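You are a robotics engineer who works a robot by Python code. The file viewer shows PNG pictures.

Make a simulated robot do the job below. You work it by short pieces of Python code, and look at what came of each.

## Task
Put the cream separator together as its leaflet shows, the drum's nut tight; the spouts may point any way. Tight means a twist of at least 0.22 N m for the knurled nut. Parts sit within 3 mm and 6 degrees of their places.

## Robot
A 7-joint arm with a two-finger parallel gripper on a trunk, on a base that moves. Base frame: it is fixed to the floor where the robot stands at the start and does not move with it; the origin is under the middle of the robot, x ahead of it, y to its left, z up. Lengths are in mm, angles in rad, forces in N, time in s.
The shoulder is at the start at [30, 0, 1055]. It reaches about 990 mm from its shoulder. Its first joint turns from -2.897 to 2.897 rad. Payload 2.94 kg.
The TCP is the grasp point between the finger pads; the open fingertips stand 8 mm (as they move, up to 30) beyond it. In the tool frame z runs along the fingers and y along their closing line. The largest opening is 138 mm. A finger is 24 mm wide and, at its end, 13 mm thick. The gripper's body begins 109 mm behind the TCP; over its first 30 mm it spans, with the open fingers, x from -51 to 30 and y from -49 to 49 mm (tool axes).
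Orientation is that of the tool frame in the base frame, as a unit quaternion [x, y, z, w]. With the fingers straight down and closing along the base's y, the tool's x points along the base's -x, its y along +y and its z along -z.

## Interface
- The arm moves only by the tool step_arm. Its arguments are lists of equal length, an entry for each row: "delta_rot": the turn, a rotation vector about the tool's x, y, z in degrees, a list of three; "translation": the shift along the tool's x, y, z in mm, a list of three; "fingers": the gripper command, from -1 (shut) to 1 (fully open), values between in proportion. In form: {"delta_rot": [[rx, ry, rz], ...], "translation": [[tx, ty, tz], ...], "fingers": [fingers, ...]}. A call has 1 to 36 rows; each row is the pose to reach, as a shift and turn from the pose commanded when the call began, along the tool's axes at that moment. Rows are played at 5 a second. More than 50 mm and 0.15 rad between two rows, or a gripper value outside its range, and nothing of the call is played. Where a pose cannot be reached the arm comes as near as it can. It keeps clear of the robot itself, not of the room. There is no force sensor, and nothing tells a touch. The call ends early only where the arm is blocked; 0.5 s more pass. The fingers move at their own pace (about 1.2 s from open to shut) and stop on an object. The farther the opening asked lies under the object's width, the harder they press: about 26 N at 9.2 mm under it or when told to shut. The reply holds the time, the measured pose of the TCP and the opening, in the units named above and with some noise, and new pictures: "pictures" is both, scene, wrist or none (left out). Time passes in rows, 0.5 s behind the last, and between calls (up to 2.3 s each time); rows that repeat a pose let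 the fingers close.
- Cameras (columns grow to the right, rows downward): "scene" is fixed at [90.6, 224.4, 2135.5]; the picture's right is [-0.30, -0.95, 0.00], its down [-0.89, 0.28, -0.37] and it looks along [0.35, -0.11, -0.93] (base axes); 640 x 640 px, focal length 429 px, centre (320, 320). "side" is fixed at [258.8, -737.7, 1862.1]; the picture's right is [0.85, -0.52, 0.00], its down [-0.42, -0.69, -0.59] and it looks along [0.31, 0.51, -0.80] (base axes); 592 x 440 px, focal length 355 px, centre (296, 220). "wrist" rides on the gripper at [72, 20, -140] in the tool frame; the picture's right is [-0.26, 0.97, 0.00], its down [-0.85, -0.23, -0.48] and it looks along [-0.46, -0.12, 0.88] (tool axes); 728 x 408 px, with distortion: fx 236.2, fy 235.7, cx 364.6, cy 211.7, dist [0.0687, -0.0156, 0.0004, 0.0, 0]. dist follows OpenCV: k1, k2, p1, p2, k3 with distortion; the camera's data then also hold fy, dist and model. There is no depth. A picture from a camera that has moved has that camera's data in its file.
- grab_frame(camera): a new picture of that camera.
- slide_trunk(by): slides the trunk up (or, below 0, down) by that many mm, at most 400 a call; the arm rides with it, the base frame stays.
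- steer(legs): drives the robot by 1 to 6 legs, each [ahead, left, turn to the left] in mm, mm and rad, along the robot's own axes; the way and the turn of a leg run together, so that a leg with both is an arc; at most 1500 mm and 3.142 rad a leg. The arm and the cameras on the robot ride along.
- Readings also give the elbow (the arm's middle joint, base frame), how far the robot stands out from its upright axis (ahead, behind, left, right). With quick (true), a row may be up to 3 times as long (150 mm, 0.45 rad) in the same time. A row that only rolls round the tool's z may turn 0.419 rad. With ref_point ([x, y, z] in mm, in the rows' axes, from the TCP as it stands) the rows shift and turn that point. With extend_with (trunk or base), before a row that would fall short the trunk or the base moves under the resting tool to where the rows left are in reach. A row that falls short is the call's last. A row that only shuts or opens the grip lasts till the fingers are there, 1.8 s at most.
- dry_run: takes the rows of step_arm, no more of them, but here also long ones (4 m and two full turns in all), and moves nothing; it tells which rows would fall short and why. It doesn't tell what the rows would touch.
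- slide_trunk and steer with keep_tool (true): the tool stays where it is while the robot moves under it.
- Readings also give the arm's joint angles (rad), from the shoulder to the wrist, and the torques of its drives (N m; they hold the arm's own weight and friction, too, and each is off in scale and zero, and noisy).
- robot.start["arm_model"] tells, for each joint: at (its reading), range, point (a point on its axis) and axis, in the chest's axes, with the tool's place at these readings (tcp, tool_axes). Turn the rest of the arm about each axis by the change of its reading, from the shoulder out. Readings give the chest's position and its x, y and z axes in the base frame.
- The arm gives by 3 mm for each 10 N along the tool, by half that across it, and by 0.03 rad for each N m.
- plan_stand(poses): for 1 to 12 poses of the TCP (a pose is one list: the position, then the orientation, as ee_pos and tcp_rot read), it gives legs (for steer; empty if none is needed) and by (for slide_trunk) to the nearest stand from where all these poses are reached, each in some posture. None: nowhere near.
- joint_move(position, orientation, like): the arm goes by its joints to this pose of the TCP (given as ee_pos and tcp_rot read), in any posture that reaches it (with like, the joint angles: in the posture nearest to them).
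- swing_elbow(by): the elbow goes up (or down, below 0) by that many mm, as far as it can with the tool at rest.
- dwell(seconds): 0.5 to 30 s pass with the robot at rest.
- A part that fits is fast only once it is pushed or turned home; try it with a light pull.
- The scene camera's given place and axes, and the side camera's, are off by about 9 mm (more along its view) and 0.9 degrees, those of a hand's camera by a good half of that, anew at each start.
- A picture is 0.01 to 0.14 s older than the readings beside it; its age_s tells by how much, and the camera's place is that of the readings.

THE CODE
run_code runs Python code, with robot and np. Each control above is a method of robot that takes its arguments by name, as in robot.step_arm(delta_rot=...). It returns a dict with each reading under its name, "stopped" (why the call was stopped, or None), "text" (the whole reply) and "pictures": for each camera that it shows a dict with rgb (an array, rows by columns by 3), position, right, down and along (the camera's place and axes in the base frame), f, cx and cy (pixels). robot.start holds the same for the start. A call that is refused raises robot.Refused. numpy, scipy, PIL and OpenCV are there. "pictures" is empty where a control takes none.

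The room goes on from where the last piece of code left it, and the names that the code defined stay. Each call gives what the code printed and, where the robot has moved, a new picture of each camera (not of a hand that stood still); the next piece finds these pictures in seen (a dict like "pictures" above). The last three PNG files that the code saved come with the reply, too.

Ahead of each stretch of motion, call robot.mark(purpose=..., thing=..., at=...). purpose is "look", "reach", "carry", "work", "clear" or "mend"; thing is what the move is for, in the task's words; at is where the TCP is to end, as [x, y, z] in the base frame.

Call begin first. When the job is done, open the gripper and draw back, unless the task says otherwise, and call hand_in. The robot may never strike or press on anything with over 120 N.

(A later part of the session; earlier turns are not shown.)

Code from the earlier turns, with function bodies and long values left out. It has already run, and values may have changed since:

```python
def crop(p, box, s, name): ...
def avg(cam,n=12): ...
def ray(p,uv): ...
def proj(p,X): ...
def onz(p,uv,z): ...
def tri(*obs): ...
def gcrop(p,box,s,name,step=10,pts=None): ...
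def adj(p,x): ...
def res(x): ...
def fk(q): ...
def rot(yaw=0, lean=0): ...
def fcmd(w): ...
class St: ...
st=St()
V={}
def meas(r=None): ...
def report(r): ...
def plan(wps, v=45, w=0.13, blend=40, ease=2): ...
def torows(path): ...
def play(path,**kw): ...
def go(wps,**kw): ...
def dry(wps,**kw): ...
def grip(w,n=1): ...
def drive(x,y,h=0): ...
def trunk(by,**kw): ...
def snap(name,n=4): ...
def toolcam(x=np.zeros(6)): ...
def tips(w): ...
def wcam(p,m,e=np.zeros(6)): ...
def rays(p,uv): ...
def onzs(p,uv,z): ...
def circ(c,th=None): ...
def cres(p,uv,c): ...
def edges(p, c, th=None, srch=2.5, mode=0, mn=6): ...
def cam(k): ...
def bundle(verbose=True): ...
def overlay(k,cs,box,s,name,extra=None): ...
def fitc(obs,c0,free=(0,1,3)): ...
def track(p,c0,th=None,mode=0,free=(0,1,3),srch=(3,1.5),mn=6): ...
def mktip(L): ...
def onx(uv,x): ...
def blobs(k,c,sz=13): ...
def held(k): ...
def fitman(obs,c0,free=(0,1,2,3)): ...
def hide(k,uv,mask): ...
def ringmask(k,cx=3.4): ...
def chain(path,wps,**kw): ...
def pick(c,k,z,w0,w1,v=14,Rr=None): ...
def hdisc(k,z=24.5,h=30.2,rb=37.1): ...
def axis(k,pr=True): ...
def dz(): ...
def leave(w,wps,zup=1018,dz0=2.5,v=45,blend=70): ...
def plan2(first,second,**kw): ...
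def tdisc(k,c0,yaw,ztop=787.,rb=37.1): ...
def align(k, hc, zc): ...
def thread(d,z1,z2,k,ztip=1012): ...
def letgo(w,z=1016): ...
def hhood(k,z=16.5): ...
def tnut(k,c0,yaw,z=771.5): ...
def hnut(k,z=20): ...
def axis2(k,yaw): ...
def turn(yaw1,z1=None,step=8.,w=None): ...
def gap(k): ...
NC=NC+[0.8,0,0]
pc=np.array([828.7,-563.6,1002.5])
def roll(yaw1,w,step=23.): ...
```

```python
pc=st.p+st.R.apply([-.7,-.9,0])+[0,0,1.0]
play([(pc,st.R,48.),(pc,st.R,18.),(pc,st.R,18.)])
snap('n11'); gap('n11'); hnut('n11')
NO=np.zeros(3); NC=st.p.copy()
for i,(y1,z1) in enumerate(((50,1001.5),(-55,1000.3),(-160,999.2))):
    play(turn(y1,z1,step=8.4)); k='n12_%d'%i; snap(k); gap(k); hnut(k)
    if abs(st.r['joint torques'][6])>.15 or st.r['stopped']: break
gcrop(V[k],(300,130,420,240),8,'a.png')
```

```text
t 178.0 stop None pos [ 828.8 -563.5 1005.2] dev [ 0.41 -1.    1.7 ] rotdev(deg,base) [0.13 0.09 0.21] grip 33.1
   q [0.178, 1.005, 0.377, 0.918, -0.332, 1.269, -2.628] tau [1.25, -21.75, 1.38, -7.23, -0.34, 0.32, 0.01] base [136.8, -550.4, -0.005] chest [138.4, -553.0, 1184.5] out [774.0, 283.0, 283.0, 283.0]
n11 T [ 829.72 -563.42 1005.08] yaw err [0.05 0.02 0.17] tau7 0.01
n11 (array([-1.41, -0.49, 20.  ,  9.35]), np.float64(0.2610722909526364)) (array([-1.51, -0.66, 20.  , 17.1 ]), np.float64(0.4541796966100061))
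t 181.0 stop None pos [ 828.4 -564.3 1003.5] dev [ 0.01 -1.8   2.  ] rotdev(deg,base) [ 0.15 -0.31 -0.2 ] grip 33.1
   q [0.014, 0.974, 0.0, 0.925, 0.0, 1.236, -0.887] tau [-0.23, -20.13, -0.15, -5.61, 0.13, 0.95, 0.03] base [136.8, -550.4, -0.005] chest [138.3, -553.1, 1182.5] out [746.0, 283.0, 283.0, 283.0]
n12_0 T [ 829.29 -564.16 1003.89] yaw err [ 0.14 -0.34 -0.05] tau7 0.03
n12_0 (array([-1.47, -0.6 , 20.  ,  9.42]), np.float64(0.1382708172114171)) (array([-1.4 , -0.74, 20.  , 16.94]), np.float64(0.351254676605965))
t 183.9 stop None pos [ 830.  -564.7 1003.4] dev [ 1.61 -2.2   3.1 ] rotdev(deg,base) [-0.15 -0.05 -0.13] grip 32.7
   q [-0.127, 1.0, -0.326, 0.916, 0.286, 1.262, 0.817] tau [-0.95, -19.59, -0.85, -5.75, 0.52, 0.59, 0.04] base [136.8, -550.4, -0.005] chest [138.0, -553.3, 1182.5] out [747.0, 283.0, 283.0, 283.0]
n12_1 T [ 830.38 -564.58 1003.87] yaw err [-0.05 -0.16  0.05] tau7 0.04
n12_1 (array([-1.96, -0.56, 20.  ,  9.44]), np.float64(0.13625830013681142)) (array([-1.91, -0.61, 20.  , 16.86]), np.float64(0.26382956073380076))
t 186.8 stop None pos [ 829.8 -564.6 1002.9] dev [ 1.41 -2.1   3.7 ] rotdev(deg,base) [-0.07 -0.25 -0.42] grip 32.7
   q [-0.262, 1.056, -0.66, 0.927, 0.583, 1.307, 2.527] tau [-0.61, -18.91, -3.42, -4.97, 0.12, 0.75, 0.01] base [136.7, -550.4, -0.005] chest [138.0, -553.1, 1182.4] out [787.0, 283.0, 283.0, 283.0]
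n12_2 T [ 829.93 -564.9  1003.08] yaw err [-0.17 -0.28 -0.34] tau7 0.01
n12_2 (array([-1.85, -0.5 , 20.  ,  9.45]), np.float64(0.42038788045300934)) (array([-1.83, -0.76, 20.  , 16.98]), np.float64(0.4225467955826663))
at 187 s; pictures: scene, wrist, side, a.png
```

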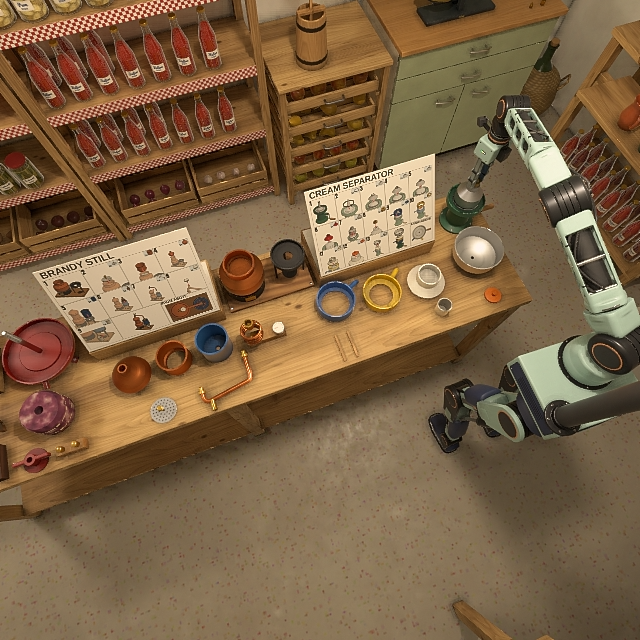

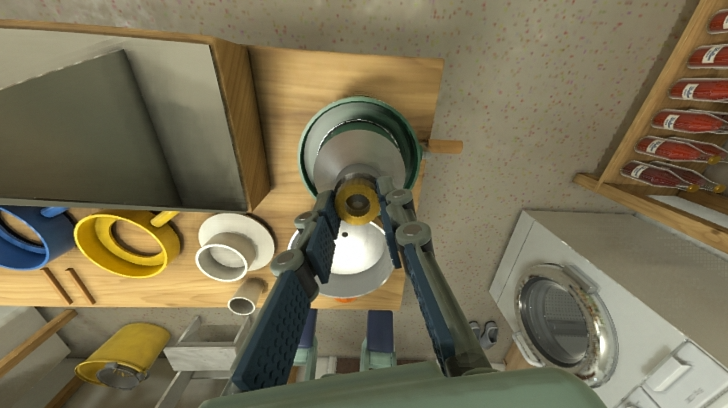

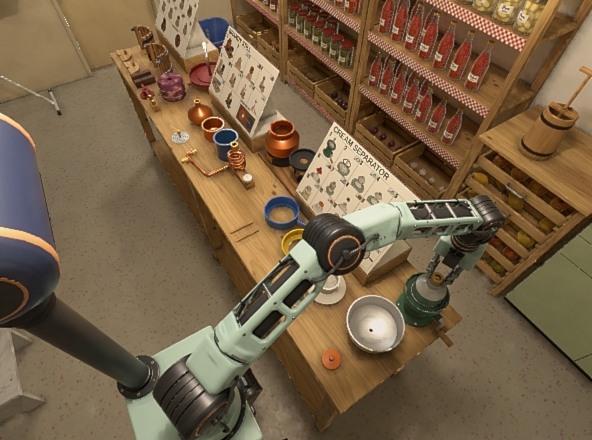

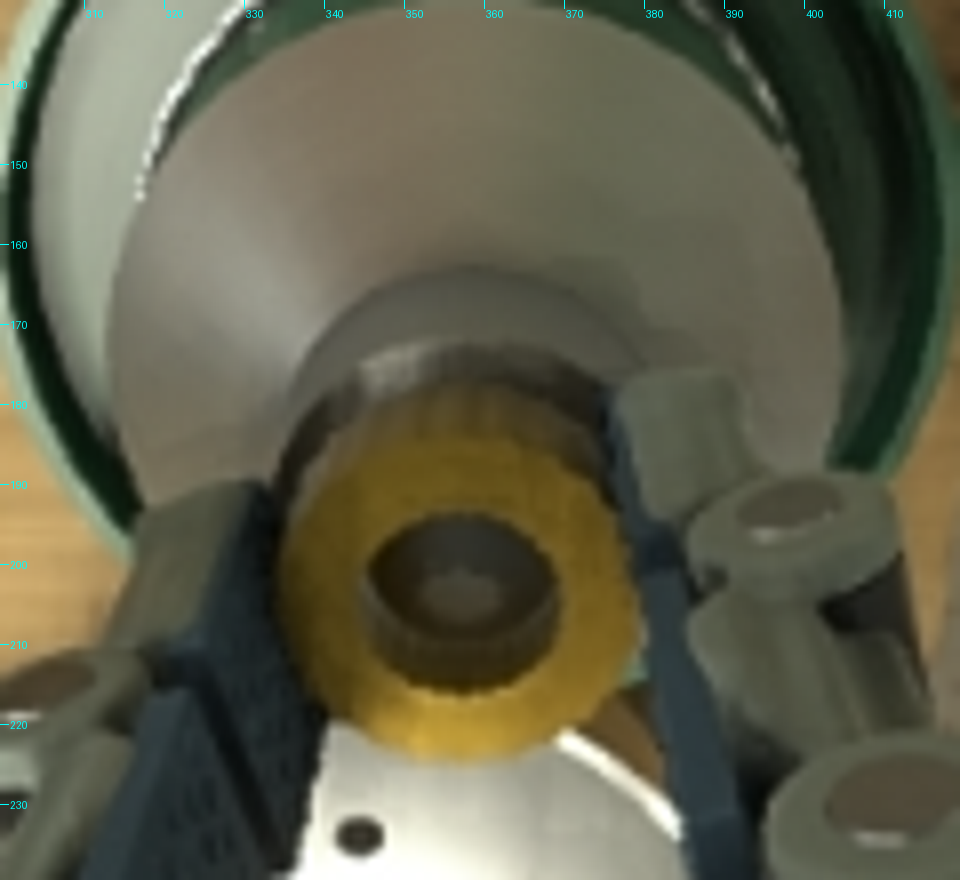

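```python
pc=np.array([828.0,-562.5,1001.3])
play([(pc,st.R,18.),(pc,st.R,50.)])
play(roll(158,50))
snap('n13'); a,b=hnut('n13')
sh=np.clip((a[:2]+b[:2])/2-[-.8,-.5],-2,2); print(sh)
pc=st.p+st.R.apply([sh[0]*.7,sh[1]*.7,0])
play([(pc,st.R,48.),(pc,st.R,18.),(pc,st.R,18.)])
NC=st.p.copy()
for i,y1 in enumerate((83,33,-17,-67,-117,-160)):
    play(turn(y1,1000.5-0.35*i,step=8.4)); k='n14_%d'%i; snap(k); gap(k)
    if abs(st.r['joint torques'][6])>.12 or st.r['stopped']: break
hnut(k); gcrop(V[k],(300,130,420,240),8,'a.png')
```

```text
t 187.4 stop None pos [ 828.  -564.6 1002. ] dev [ 0.  -2.1  0.7] rotdev(deg,base) [-0.02  0.11  0.04] grip 50.3
   q [-0.258, 1.061, -0.656, 0.915, 0.583, 1.321, 2.525] tau [0.79, -21.35, -4.11, -7.19, 0.03, 0.08, -0.03] base [136.7, -550.4, -0.005] chest [138.1, -553.1, 1182.3] out [788.0, 283.0, 283.0, 283.0]
t 190.7 stop None pos [ 828.8 -565.1 1001.7] dev [ 0.8 -2.6  0.4] rotdev(deg,base) [-0.27 -0.18  0.32] grip 50.3
   q [0.173, 0.998, 0.363, 0.934, -0.325, 1.253, -2.63] tau [0.34, -21.65, 2.32, -7.82, 0.0, 0.01, -0.01] base [136.7, -550.4, -0.005] chest [139.7, -553.6, 1184.7] out [773.0, 283.0, 283.0, 283.0]
n13 (array([-0.58, -1.07, 20.  ,  9.4 ]), np.float64(0.16994997131251552)) (array([-0.7 , -1.23, 20.  , 17.11]), np.float64(0.34757466711522916))
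[ 0.16 -0.65]
t 191.9 stop None pos [ 829.  -564.6 1001.5] dev [ 0.72 -2.48  0.2 ] rotdev(deg,base) [-0.25 -0.07 -0.15] grip 33.5
   q [0.171, 1.0, 0.361, 0.932, -0.323, 1.255, -2.625] tau [-0.32, -22.12, 2.69, -7.54, 0.23, -0.18, 0.03] base [136.7, -550.4, -0.005] chest [139.7, -553.8, 1184.7] out [772.0, 283.0, 283.0, 283.0]
t 194.2 stop None pos [ 829.1 -563.6 1003. ] dev [ 0.82 -1.48  2.5 ] rotdev(deg,base) [-0.08  0.09 -0.29] grip 33.5
   q [0.068, 0.986, 0.127, 0.918, -0.112, 1.243, -1.407] tau [2.03, -22.11, 0.0, -6.99, -0.27, 0.94, -0.06] base [136.8, -550.4, -0.005] chest [140.2, -553.6, 1184.7] out [742.0, 283.0, 283.0, 283.0]
n14_0 T [ 829.51 -563.24 1002.79] yaw err [-0.09  0.02 -0.21] tau7 -0.06
t 195.8 stop None pos [ 829.8 -563.4 1002. ] dev [ 1.52 -1.28  1.85] rotdev(deg,base) [-0.08 -0.14 -0.23] grip 32.8
   q [0.0, 0.983, -0.031, 0.918, 0.028, 1.237, -0.599] tau [0.71, -21.4, -1.18, -6.73, -0.14, 1.55, 0.02] base [136.8, -550.4, -0.005] chest [139.5, -552.5, 1183.4] out [743.0, 283.0, 283.0, 283.0]
n14_1 T [ 830.76 -563.45 1001.75] yaw err [ 0.08 -0.13 -0.28] tau7 0.02
t 197.3 stop None pos [ 831.  -565.5 1001.4] dev [ 2.72 -3.38  1.6 ] rotdev(deg,base) [-0.03 -0.23 -0.25] grip 32.8
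   q [-0.089, 0.995, -0.237, 0.922, 0.209, 1.241, 0.185] tau [-0.48, -21.87, -0.82, -7.25, 0.44, 0.98, 0.01] base [136.7, -550.4, -0.005] chest [139.2, -553.9, 1185.4] out [745.0, 283.0, 283.0, 283.0]
n14_2 T [ 831.29 -565.87 1001.5 ] yaw err [ 0.08 -0.15  0.02] tau7 0.01
t 198.8 stop None pos [ 829.1 -565.  1000.4] dev [ 0.82 -2.88  0.95] rotdev(deg,base) [-0.29 -0.22 -0.16] grip 32.8
   q [-0.157, 1.011, -0.389, 0.925, 0.339, 1.255, 1.002] tau [-2.26, -22.27, -1.37, -7.06, 0.63, 0.93, 0.0] base [136.7, -550.4, -0.005] chest [139.0, -554.0, 1185.4] out [746.0, 283.0, 283.0, 283.0]
n14_3 T [ 830.21 -564.99 1000.82] yaw err [-0.31 -0.19 -0.21] tau7 0.0
t 200.4 stop None pos [ 828.2 -566.3 1000.3] dev [-0.08 -4.18  1.2 ] rotdev(deg,base) [-0.29 -0.18 -0.48] grip 32.8
   q [-0.215, 1.035, -0.534, 0.927, 0.469, 1.279, 1.824] tau [-2.03, -22.08, -2.31, -6.99, 0.8, 0.4, 0.0] base [136.8, -550.4, -0.005] chest [138.9, -553.9, 1185.4] out [764.0, 283.0, 283.0, 283.0]
n14_4 T [ 828.03 -565.6  1000.64] yaw err [-0.3  -0.12 -0.45] tau7 0.0
t 201.9 stop None pos [ 829.  -565.6 1000.3] dev [ 0.72 -3.48  1.55] rotdev(deg,base) [-0.27  0.19  0.04] grip 32.8
   q [-0.26, 1.061, -0.651, 0.925, 0.574, 1.306, 2.527] tau [-1.86, -20.93, -3.11, -6.04, 0.62, 0.54, 0.04] base [136.8, -550.4, -0.005] chest [138.8, -553.9, 1185.4] out [787.0, 283.0, 283.0, 283.0]
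n14_5 T [ 828.88 -565.06 1001.04] yaw err [-0.39  0.1  -0.05] tau7 0.04
n14_5 (array([-0.87, -0.53, 20.  ,  9.45]), np.float64(0.25007156767427374)) (array([-0.83, -0.63, 20.  , 16.99]), np.float64(0.46849247422932505))
at 202 s; pictures: scene, wrist, side, a.png
```

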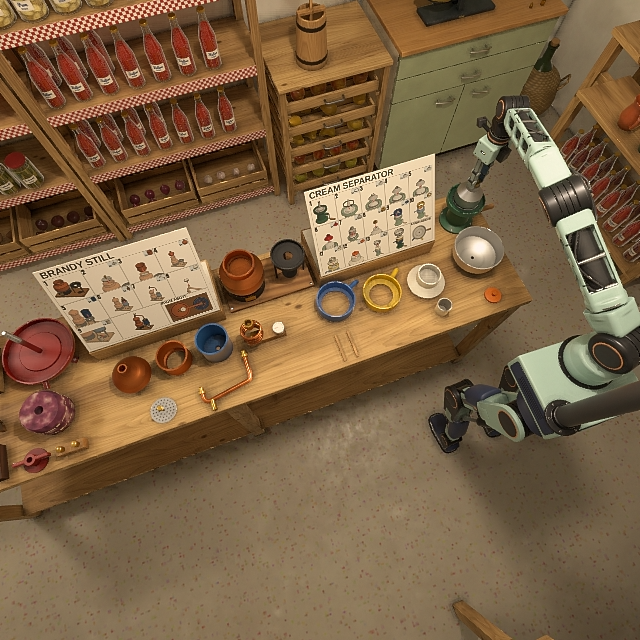

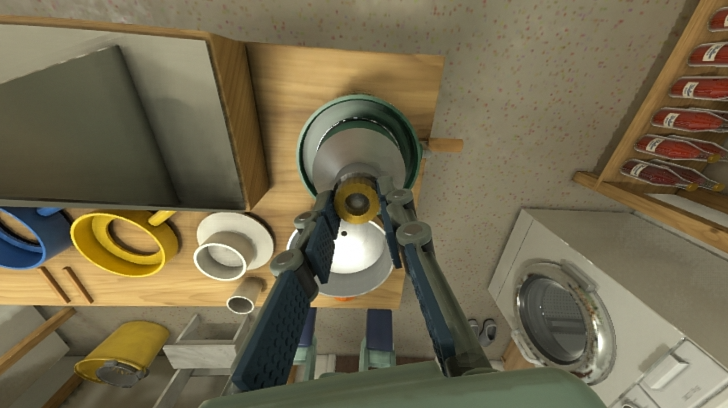

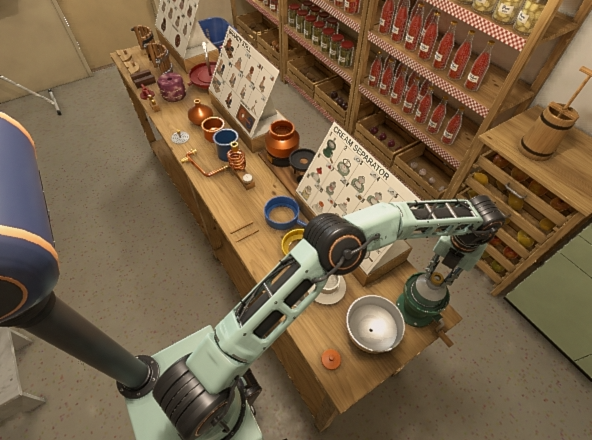

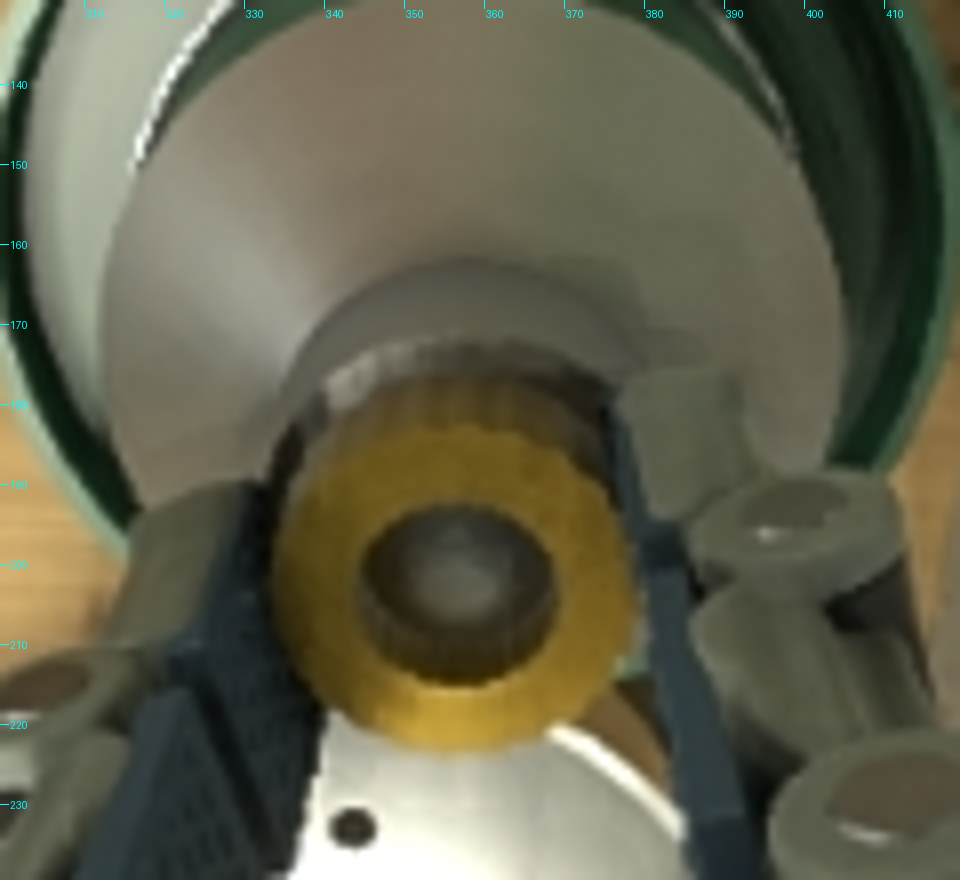

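```python
pc=np.array([828.5,-562.8,1000.0])
play([(pc,st.R,18.),(pc,st.R,50.)])
play(roll(158,50))
snap('n15'); a,b=hnut('n15')
play([(pc,st.R,18.),(pc,st.R,18.)])
NC=st.p.copy()
for i,y1 in enumerate((83,33,-7,-47,-87,-127,-160)):
    play(turn(y1,999.3-0.2*i,step=8.4)); k='n16_%d'%i; snap(k); gap(k)
    if abs(st.r['joint torques'][6])>.12 or st.r['stopped']: break
hnut(k); gcrop(V[k],(300,130,420,240),8,'a.png')
```

```text
t 202.6 stop None pos [ 828.9 -564.5 1000.2] dev [ 0.4 -1.7  0.2] rotdev(deg,base) [-0.27  0.19 -0.08] grip 49.5
   q [-0.26, 1.063, -0.649, 0.923, 0.574, 1.307, 2.531] tau [0.48, -21.71, -4.2, -6.95, -0.01, -0.04, -0.07] base [136.7, -550.3, -0.005] chest [138.7, -553.7, 1185.3] out [787.0, 283.0, 283.0, 283.0]
t 205.8 stop None pos [ 828.8 -564.7 1001.3] dev [ 0.3 -1.9  1.3] rotdev(deg,base) [-0.07 -0.34  0.44] grip 49.5
   q [0.166, 1.0, 0.347, 0.927, -0.307, 1.255, -2.642] tau [0.56, -22.52, 2.26, -7.75, 0.0, 0.0, 0.01] base [136.8, -550.4, -0.005] chest [139.5, -552.6, 1181.6] out [774.0, 283.0, 283.0, 283.0]
n15 (array([-1.73, -0.75, 20.  ,  9.37]), np.float64(0.14327480111209592)) (array([-1.82, -0.93, 20.  , 17.13]), np.float64(0.33659551092539314))
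t 206.7 stop None pos [ 828.9 -564.5 1001.4] dev [ 0.4 -1.7  1.4] rotdev(deg,base) [-0.04 -0.22 -0.01] grip 33.7
   q [0.166, 0.998, 0.346, 0.927, -0.305, 1.253, -2.635] tau [0.33, -21.84, 1.8, -7.74, -0.11, 0.02, 0.04] base [136.7, -550.4, -0.005] chest [139.5, -552.6, 1181.6] out [773.0, 283.0, 283.0, 283.0]
t 208.9 stop None pos [ 828.5 -563.8 1000.1] dev [ 0.  -1.   0.8] rotdev(deg,base) [-0.01 -0.16  0.03] grip 33.7
   q [0.063, 0.984, 0.11, 0.92, -0.098, 1.241, -1.421] tau [1.36, -22.32, -0.8, -7.38, -0.37, 0.22, 0.03] base [136.7, -550.3, -0.005] chest [139.6, -552.4, 1181.6] out [742.0, 283.0, 283.0, 283.0]
n16_0 T [ 829.8  -563.54 1000.12] yaw err [ 0.04  0.02 -0.02] tau7 0.03
t 210.4 stop None pos [ 829.  -564.1  999.8] dev [ 0.5 -1.3  0.7] rotdev(deg,base) [-0.25  0.04  0.13] grip 33.7
   q [-0.009, 0.984, -0.049, 0.915, 0.04, 1.243, -0.613] tau [0.91, -21.97, -1.41, -7.18, -0.35, 0.65, 0.06] base [136.8, -550.4, -0.005] chest [140.0, -552.5, 1181.6] out [743.0, 283.0, 283.0, 283.0]
n16_1 T [ 830.33 -564.08 1000.49] yaw err [-0.1   0.07  0.1 ] tau7 0.06
t 211.7 stop None pos [ 827.9 -565.1 1000.2] dev [-0.6 -2.3  1.3] rotdev(deg,base) [ 0.    0.   -0.22] grip 32.2
   q [-0.061, 0.988, -0.173, 0.92, 0.154, 1.244, 0.038] tau [-0.12, -21.59, -1.69, -7.18, -0.15, -0.01, 0.07] base [136.7, -550.3, -0.005] chest [139.2, -552.6, 1181.6] out [743.0, 283.0, 283.0, 283.0]
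n16_2 T [ 828.89 -564.62 1000.09] yaw err [ 0.03  0.   -0.08] tau7 0.07
t 213.1 stop None pos [ 828.9 -563.6 1001.1] dev [ 0.4 -0.8  2.4] rotdev(deg,base) [-0.32  0.14 -0.03] grip 32.2
   q [-0.119, 1.0, -0.298, 0.916, 0.258, 1.258, 0.689] tau [0.57, -21.9, -2.56, -7.53, -0.15, -0.05, 0.05] base [136.8, -550.4, -0.005] chest [139.5, -552.5, 1181.6] out [746.0, 283.0, 283.0, 283.0]
n16_3 T [ 829.28 -563.86 1001.02] yaw err [-0.27  0.13  0.09] tau7 0.05
t 214.4 stop None pos [ 829.3 -563.7 1001. ] dev [ 0.8 -0.9  2.5] rotdev(deg,base) [ 0.01 -0.32  0.89] grip 32.2
   q [-0.168, 1.009, -0.414, 0.929, 0.365, 1.258, 1.323] tau [0.61, -21.01, -3.31, -6.24, -0.03, 0.66, 0.42] base [136.7, -550.4, -0.005] chest [139.6, -552.8, 1181.6] out [740.0, 283.0, 283.0, 283.0]
n16_4 T [ 830.06 -564.01 1000.89] yaw err [-0.13 -0.33  0.95] tau7 0.42
n16_4 (array([-2.54, -0.4 , 20.  ,  9.48]), np.float64(0.1340131976978041)) (array([-2.59, -0.45, 20.  , 16.89]), np.float64(0.2528758351869923))
at 214 s; pictures: scene, wrist, side, a.png
```

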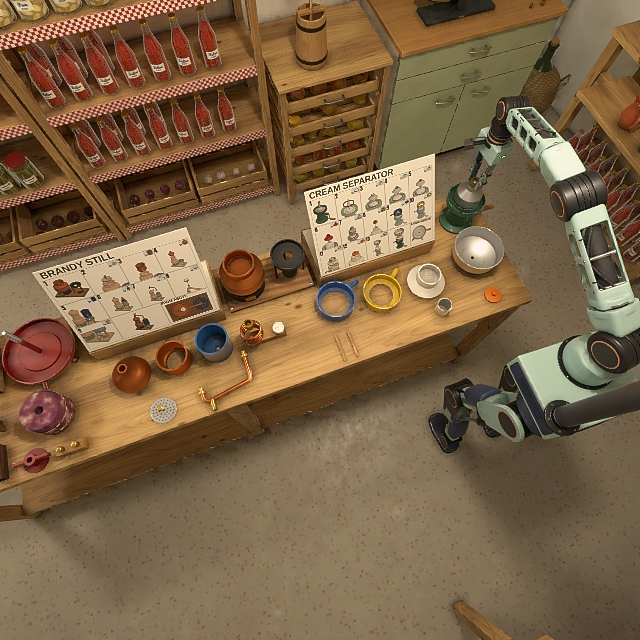

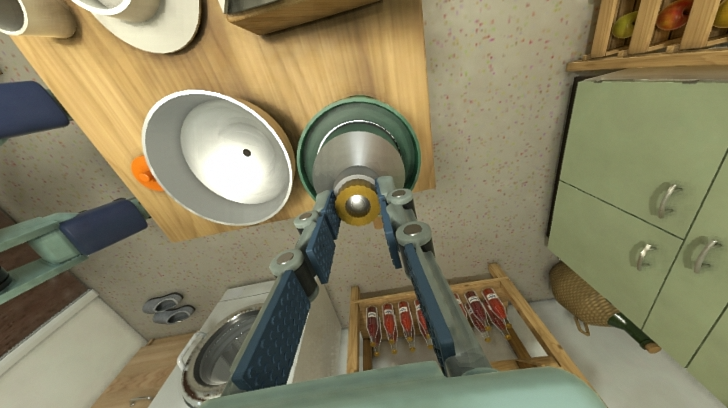

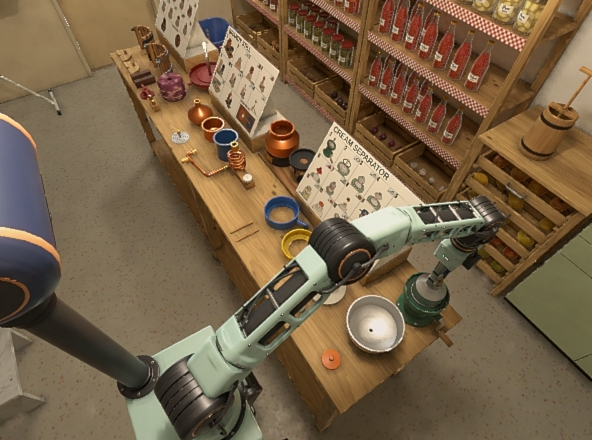

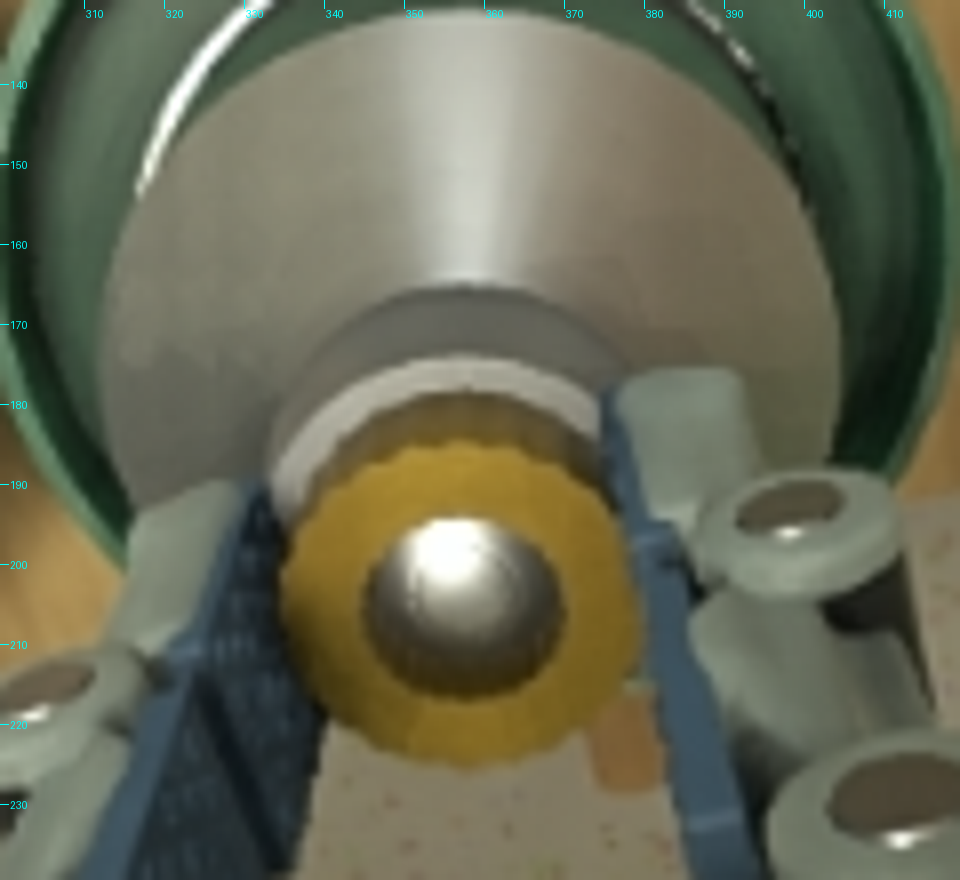

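```python
gcrop(V['b1'],(15,125,245,295),5,'a.png'); gcrop(V['n1'],(105,0,340,155),5,'b.png'); gcrop(V['h2'],(510,195,728,340),5.5,'c.png')
```

```text
at 214 s; pictures: a.png, b.png, c.png
```

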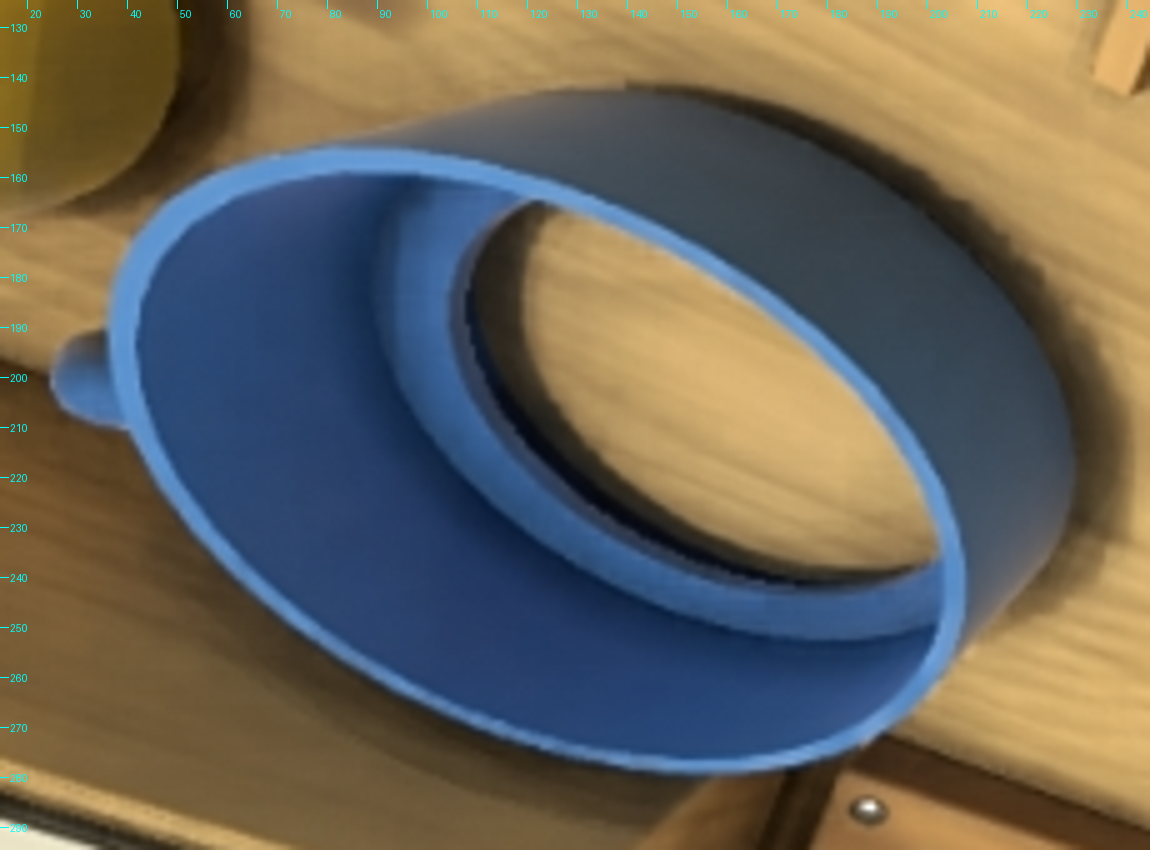

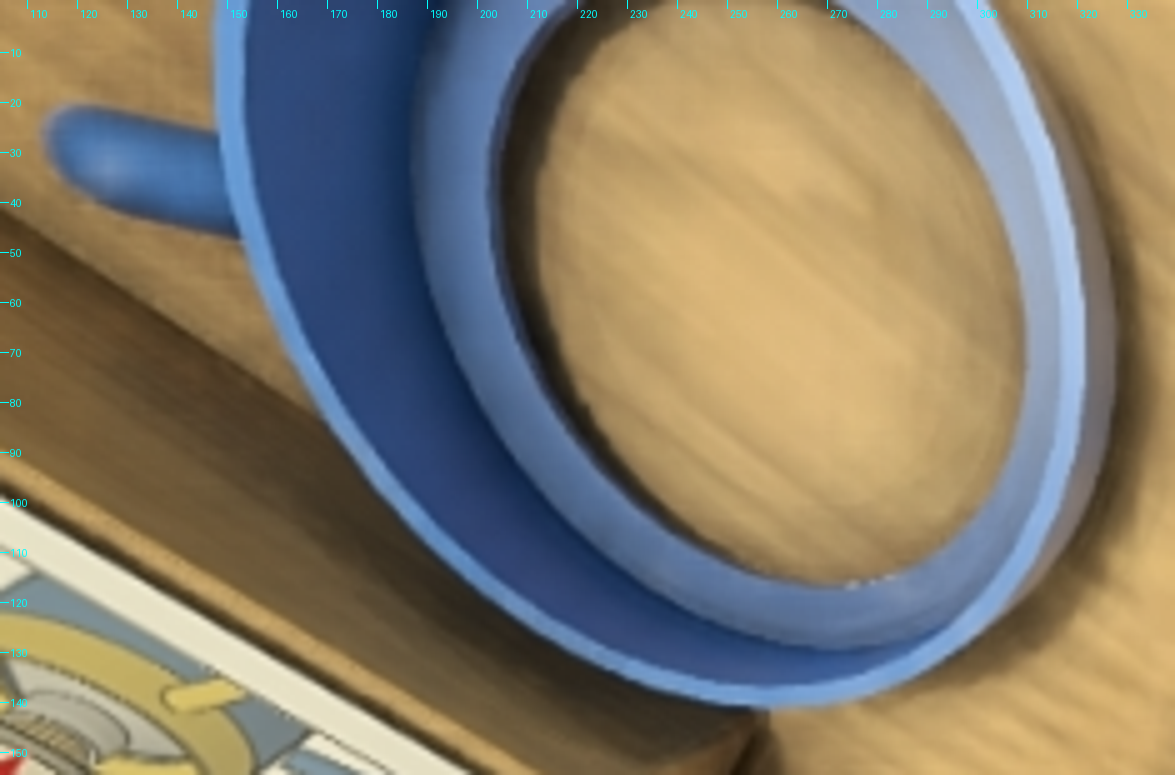

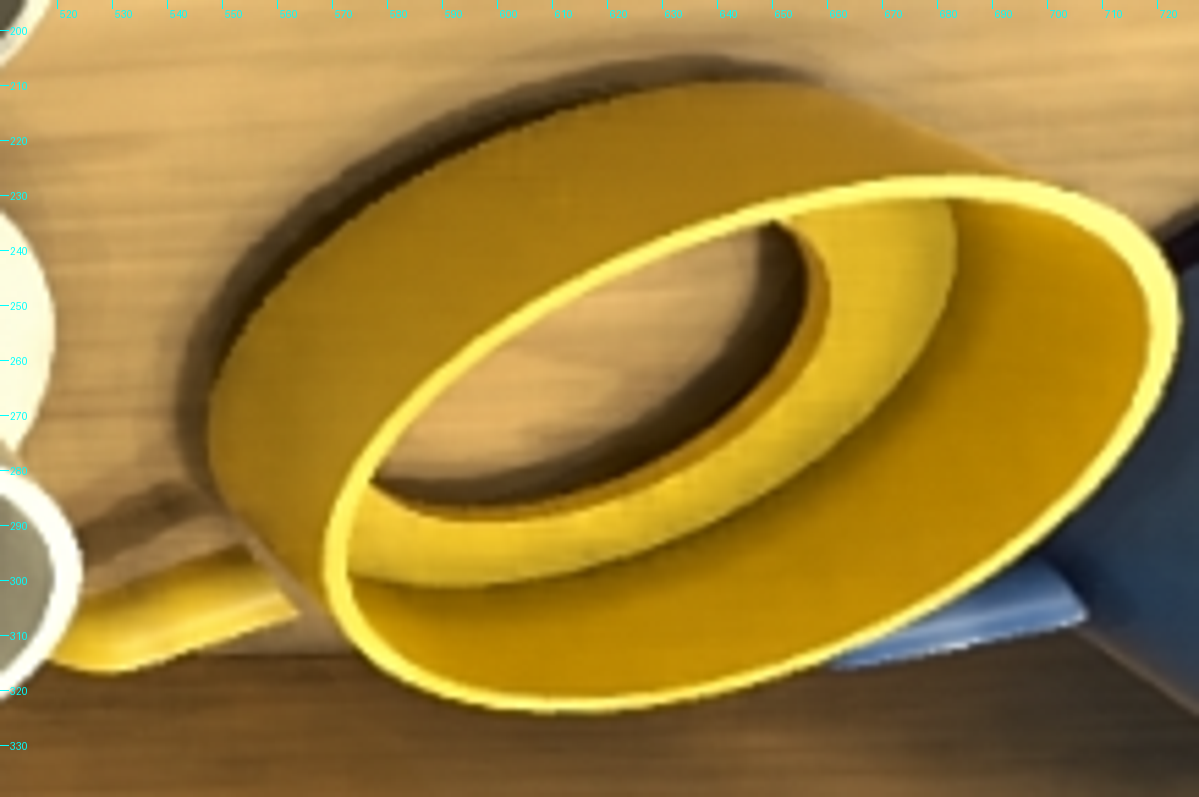

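```python
def multi(views,c0,md,th=None,free=(0,1,2,3),srch=(5,3,1.5),mn=4):
    c=np.array(c0,float)
    for s in srch:
        obs=[(cam(k),edges(cam(k),c,th[k] if isinstance(th,dict) else th,s,md,mn)) for k in views]; obs=[o for o in obs if len(o[1])>3]
        c,e=fitc(obs,c,free)
    return c,round(e,2),[len(o[1]) for o in obs]
cB=multi(['b1','b2','n1','e1','l1','e2'],[638,-22,811,64.5],2); print('blue rim mid',cB)
cY=multi(['h1','h2','l1','n8','n14_5'],[620,-184,801,64.5],2); print('yellow rim mid',cY)
cB=cB[0]; cY=cY[0]
a=lambda L:[(15+x/5-.5,125+y/5-.5) for x,y in L]; b=lambda L:[(105+x/5-.5,y/5-.5) for x,y in L]; c_=lambda L:[(510+x/5.5-.5,195+y/5.5-.5) for x,y in L]
for n,u1,u2,z,r in (('out',[(108,330),(370,147),(700,252),(967,580),(700,774),(300,640)],[(215,50),(300,400),(560,648),(770,709),(1085,350)],811,66),
 ('in',[(136,330),(370,174),(700,272),(945,580),(700,759),(300,618)],[(243,50),(325,400),(560,626),(770,686),(1062,350)],811,63),
 ('wallbot',[(700,88),(900,180),(1040,350),(1074,470),(1040,560)],[(1040,100),(1115,350),(1095,480)],764,66),
 ('floor',[(376,290),(450,470),(650,605),(850,640)],[(413,150),(470,400),(640,590),(830,650)],768,63),
 ('hole',[(448,320),(520,460),(680,570),(820,591)],[(489,180),(540,390),(680,545),(830,589),(1027,330)],768,50)):
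    print('blue',n,fitman([('b1',a(u1)),('n1',b(u2))],[*cB[:2],z,r],(2,3)))
for n,u,z,r in (('out',[(323,570),(580,713),(930,173),(1179,320),(600,263),(1000,570)],801,66),('in',[(349,570),(580,699),(930,199),(1150,320)],801,63),
 ('wallbot',[(208,420),(290,270),(500,130),(730,82)],764,66),('floor',[(460,590),(700,528),(900,375),(957,250)],768,63),('hole',[(490,521),(680,470),(800,365),(830,290)],768,42)):
    print('yellow',n,fitman([('h2',c_(u))],[*cY[:2],z,r],(2,3)))
print('blue tip',tri((cam('n1'),(119,27)),(cam('b1'),(30,201)),(cam('l1'),(402,106))), 'yellow tip',tri((cam('l1'),(319,130)),(cam('h1'),(507,288))))
```

```text
blue rim mid (array([637.83, -20.33, 809.47,  65.02]), np.float64(0.65), [68, 44, 42, 65, 60, 67])
yellow rim mid (array([ 620.77, -183.66,  800.62,   64.55]), np.float64(0.61), [64, 70, 69, 72, 54])
blue out (array([637.83, -20.33, 810.7 ,  66.03]), np.float64(1.2033065685762483))
blue in (array([637.83, -20.33, 810.23,  61.89]), np.float64(1.0559759572058405))
blue wallbot (array([637.83, -20.33, 761.64,  64.53]), np.float64(1.4022828550163506))
blue floor (array([637.83, -20.33, 771.88,  62.36]), np.float64(1.2950068847148104))
blue hole (array([637.83, -20.33, 769.88,  50.12]), np.float64(0.7843352271967299))
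yellow out (array([ 620.77, -183.66,  800.4 ,   66.41]), np.float64(0.47172080659605553))
yellow in (array([ 620.77, -183.66,  800.22,   61.85]), np.float64(0.500302026241165))
yellow wallbot (array([ 620.77, -183.66,  766.57,   64.64]), np.float64(0.2743694971127849))
yellow floor (array([ 620.77, -183.66,  772.57,   61.1 ]), np.float64(0.6045255202394285))
yellow hole (array([ 620.77, -183.66,  771.91,   41.68]), np.float64(0.34665346798374935))
blue tip (array([ 692.  , -117.38,  778.59]), array([0.48, 1.19, 1.45])) yellow tip (array([ 691.26, -266.96,  777.33]), array([0.04, 0.04]))
at 214 s; pictures: none, as the robot has not moved
```

```python
robot.mark(purpose='clear',thing='knurled nut',at=[829,-564,1030])
p0=st.p.copy()
path=chain([(p0+[0,0,1.5],st.R,52.),(p0+[0,0,2],st.R,52.)],[((p0[0],p0[1],1028),None,54)],v=20,ease=1)
play(path); snap('n17'); gcrop(V['n17'],(290,90,430,230),6,'a.png')
robot.mark(purpose='reach',thing='blue spout',at=[638,-20,800])
go([((680,-520,1030),rot(-45),90),((636,-115,880),rot(-8),138)],blend=110)
drive(137,-455)
snap('u1'); gcrop(V['u1'],(230,70,500,290),4,'b.png')
```

```text
t 215.8 stop None pos [ 827.7 -564.9 1029.3] dev [-0.8 -2.1  1.3] rotdev(deg,base) [ 0.08  0.08 -0.  ] grip 55.9
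   q [-0.162, 0.988, -0.421, 0.881, 0.358, 1.332, 1.347] tau [0.6, -21.47, -2.69, -8.06, 0.13, 0.07, -0.02] base [136.7, -550.4, -0.005] chest [139.5, -552.7, 1181.6] out [741.0, 283.0, 283.0, 283.0]
t 219.8 stop None pos [ 635.8 -116.8  878.9] dev [-0.2 -1.8 -1.1] rotdev(deg,base) [-0.24 -0.1  -0.02] grip 137.8
   q [-0.81, 1.086, -0.108, 1.096, 0.112, 0.967, 0.834] tau [0.27, -22.54, -1.1, -6.64, 0.11, -0.02, -0.03] base [136.7, -550.4, -0.005] chest [138.3, -552.8, 1184.0] out [550.0, 283.0, 531.0, 283.0]
t 221.4 stop None pos [637.8 -22.3 878.2] dev [0. 0. 0.] rotdev(deg,base) [0. 0. 0.] grip 137.8
   q [-0.808, 1.082, -0.106, 1.103, 0.112, 0.962, 0.833] tau [0.44, -22.51, -0.61, -7.05, 0.18, -0.1, -0.06] base [138.7, -454.9, -0.004] chest [138.9, -457.7, 1184.2] out [550.0, 283.0, 530.0, 283.0]
at 221 s; pictures: scene, wrist, side, a.png, b.png
```

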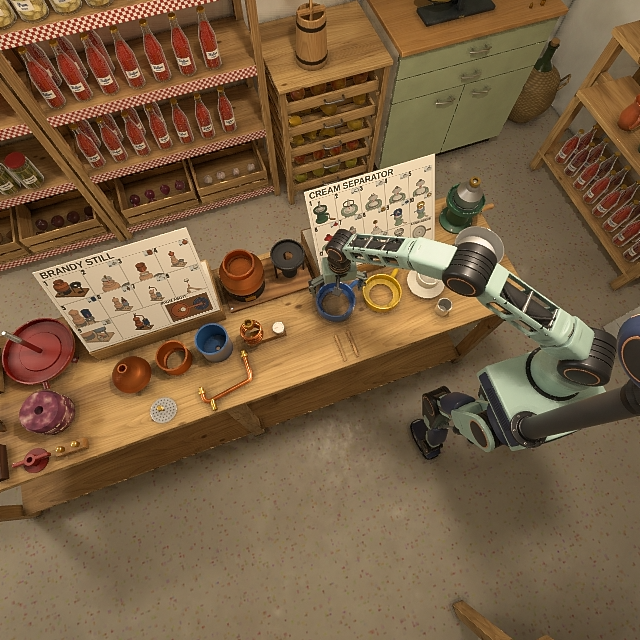

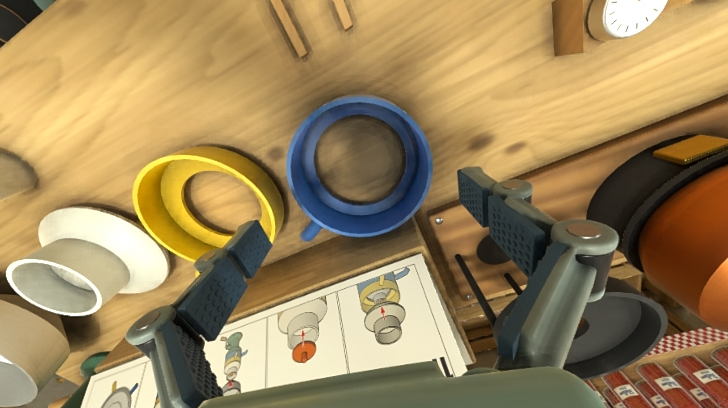

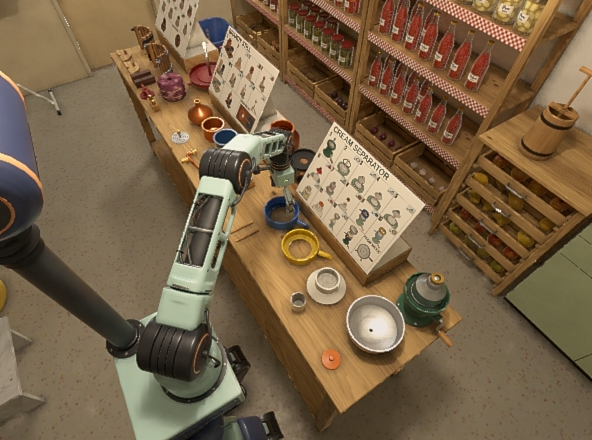

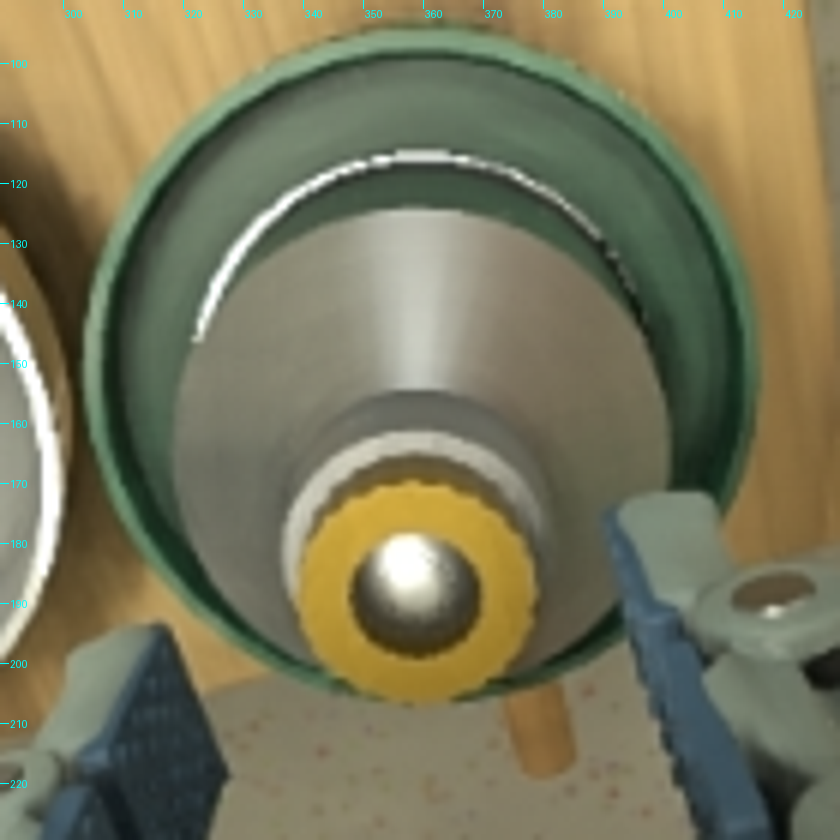

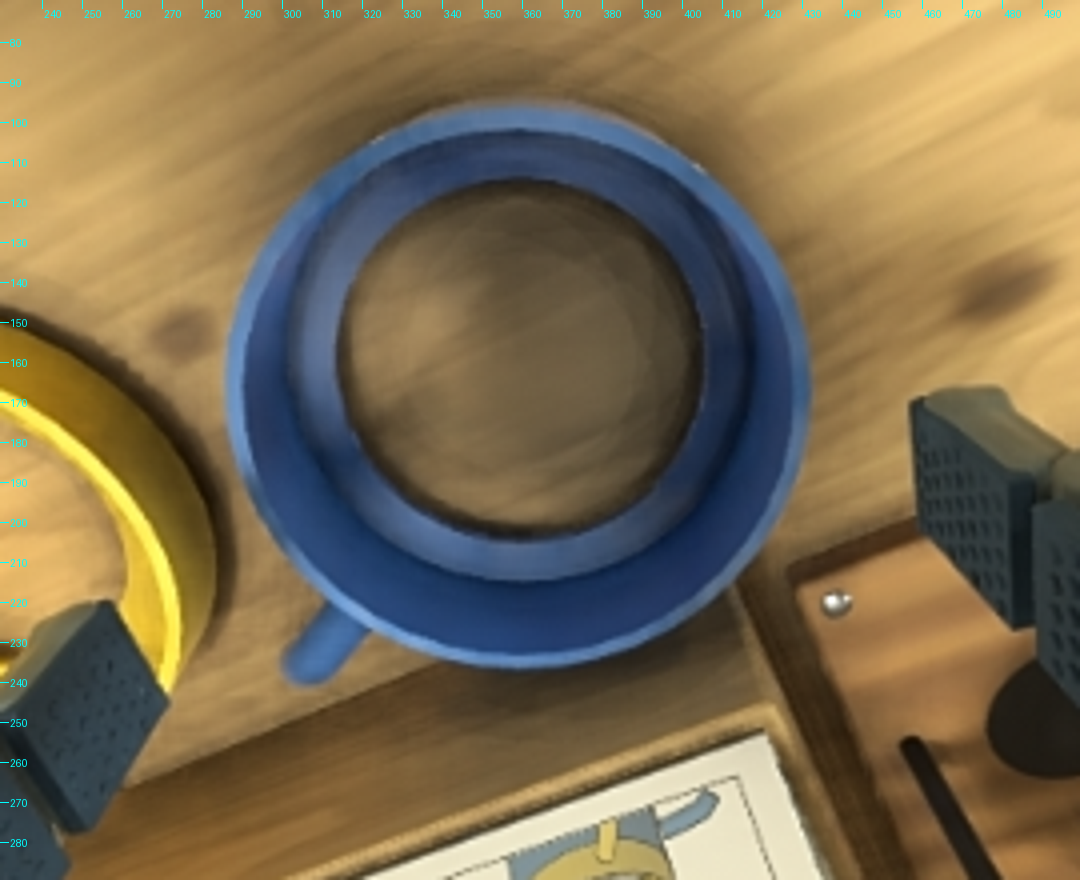

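```python
def rim(p,c0,z,ro=66.2,ri=62.3,th=None):
    a=track(p,[*c0,z,ri],th,1,srch=(3,2,1.5),mn=4); b=track(p,[*a[0][:2],z,ro],th,0,srch=(2,1.5),mn=4)
    print('in',a[0],len(a[1]),round(a[2],2),'out',b[0],len(b[1]),round(b[2],2)); return a[0],b[0]
p=cam('u1'); print(p['T'])
for z in (809,810.5): a,b=rim(p,[637.8,-20.3],z)
overlay('u1',[a,b],(270,85,450,250),6,'a.png')
```

```text
[638.24 -23.36 878.33]
in [637.58 -21.84 809.    61.94] 72 0.21 out [637.61 -21.82 809.    65.9 ] 68 0.27
in [637.06 -21.59 810.5   61.49] 72 0.21 out [637.1  -21.57 810.5   65.41] 68 0.28
at 221 s; pictures: a.png
```

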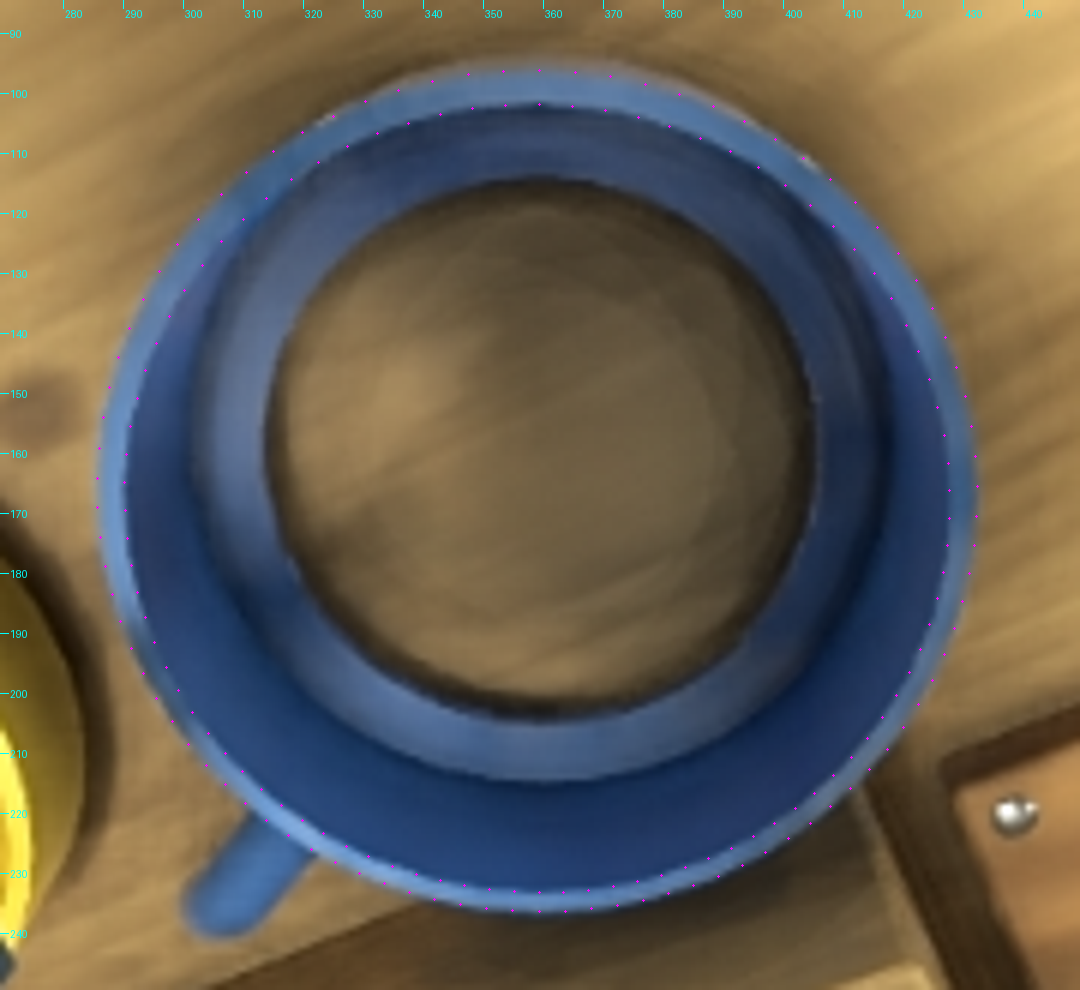

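```python
off=cam('u1')['T']-st.p
t=np.r_[637.6-off[0],-21.8-off[1],797]
path=plan([((t[0],t[1],835),None,138),((t[0],t[1],812),None,None)],v=[20,10],blend=5,ease=1)
play(path); snap('u2'); print(cam('u2')['T']); a,b=rim(held('u2'),[0,0],cam('u2')['T'][2]-809,th=np.r_[-70:71:4,110:251:4])
if abs(a[1]+.3)<1.8 and abs(dz())<2.5:
    path=plan([(t+st.R.apply([0,(a[1]+.3)*.7,0]),None,None)],v=9,ease=1); path+=[(path[-1][0],path[-1][1],118.)]*2
    play(path); snap('u3'); gcrop(V['u3'],(200,60,520,320),3.5,'a.png'); a,b=rim(held('u3'),[0,0],-12,th=np.r_[-70:71:4,110:251:4])
```

```text
t 223.0 stop None pos [637.3 -20.7 813.6] dev [0.14 0.04 1.6 ] rotdev(deg,base) [0. 0. 0.] grip 137.8
   q [-0.806, 1.208, -0.099, 1.054, 0.117, 0.883, 0.834] tau [0.41, -22.84, -0.76, -6.66, 0.07, -0.08, -0.04] base [138.7, -454.6, -0.004] chest [138.2, -457.6, 1184.4] out [549.0, 283.0, 532.0, 283.0]
[637.51 -20.87 813.46]
in [-0.88 -1.3   4.46 62.59] 67 0.15 out [-0.93 -1.27  4.46 66.53] 70 0.22
t 224.6 stop None pos [638.2 -21.  798.2] dev [1.14 0.43 1.2 ] rotdev(deg,base) [0. 0. 0.] grip 130.8
   q [-0.803, 1.237, -0.096, 1.04, 0.119, 0.867, 0.833] tau [-0.06, -22.06, -1.29, -6.7, -0.01, 0.08, 0.05] base [138.7, -454.6, -0.004] chest [138.2, -457.6, 1184.4] out [549.0, 283.0, 528.0, 283.0]
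in [  0.33  -0.05 -12.    61.78] 66 0.18 out [  0.29  -0.08 -12.    65.67] 70 0.24
at 225 s; pictures: scene, wrist, side, a.png
```

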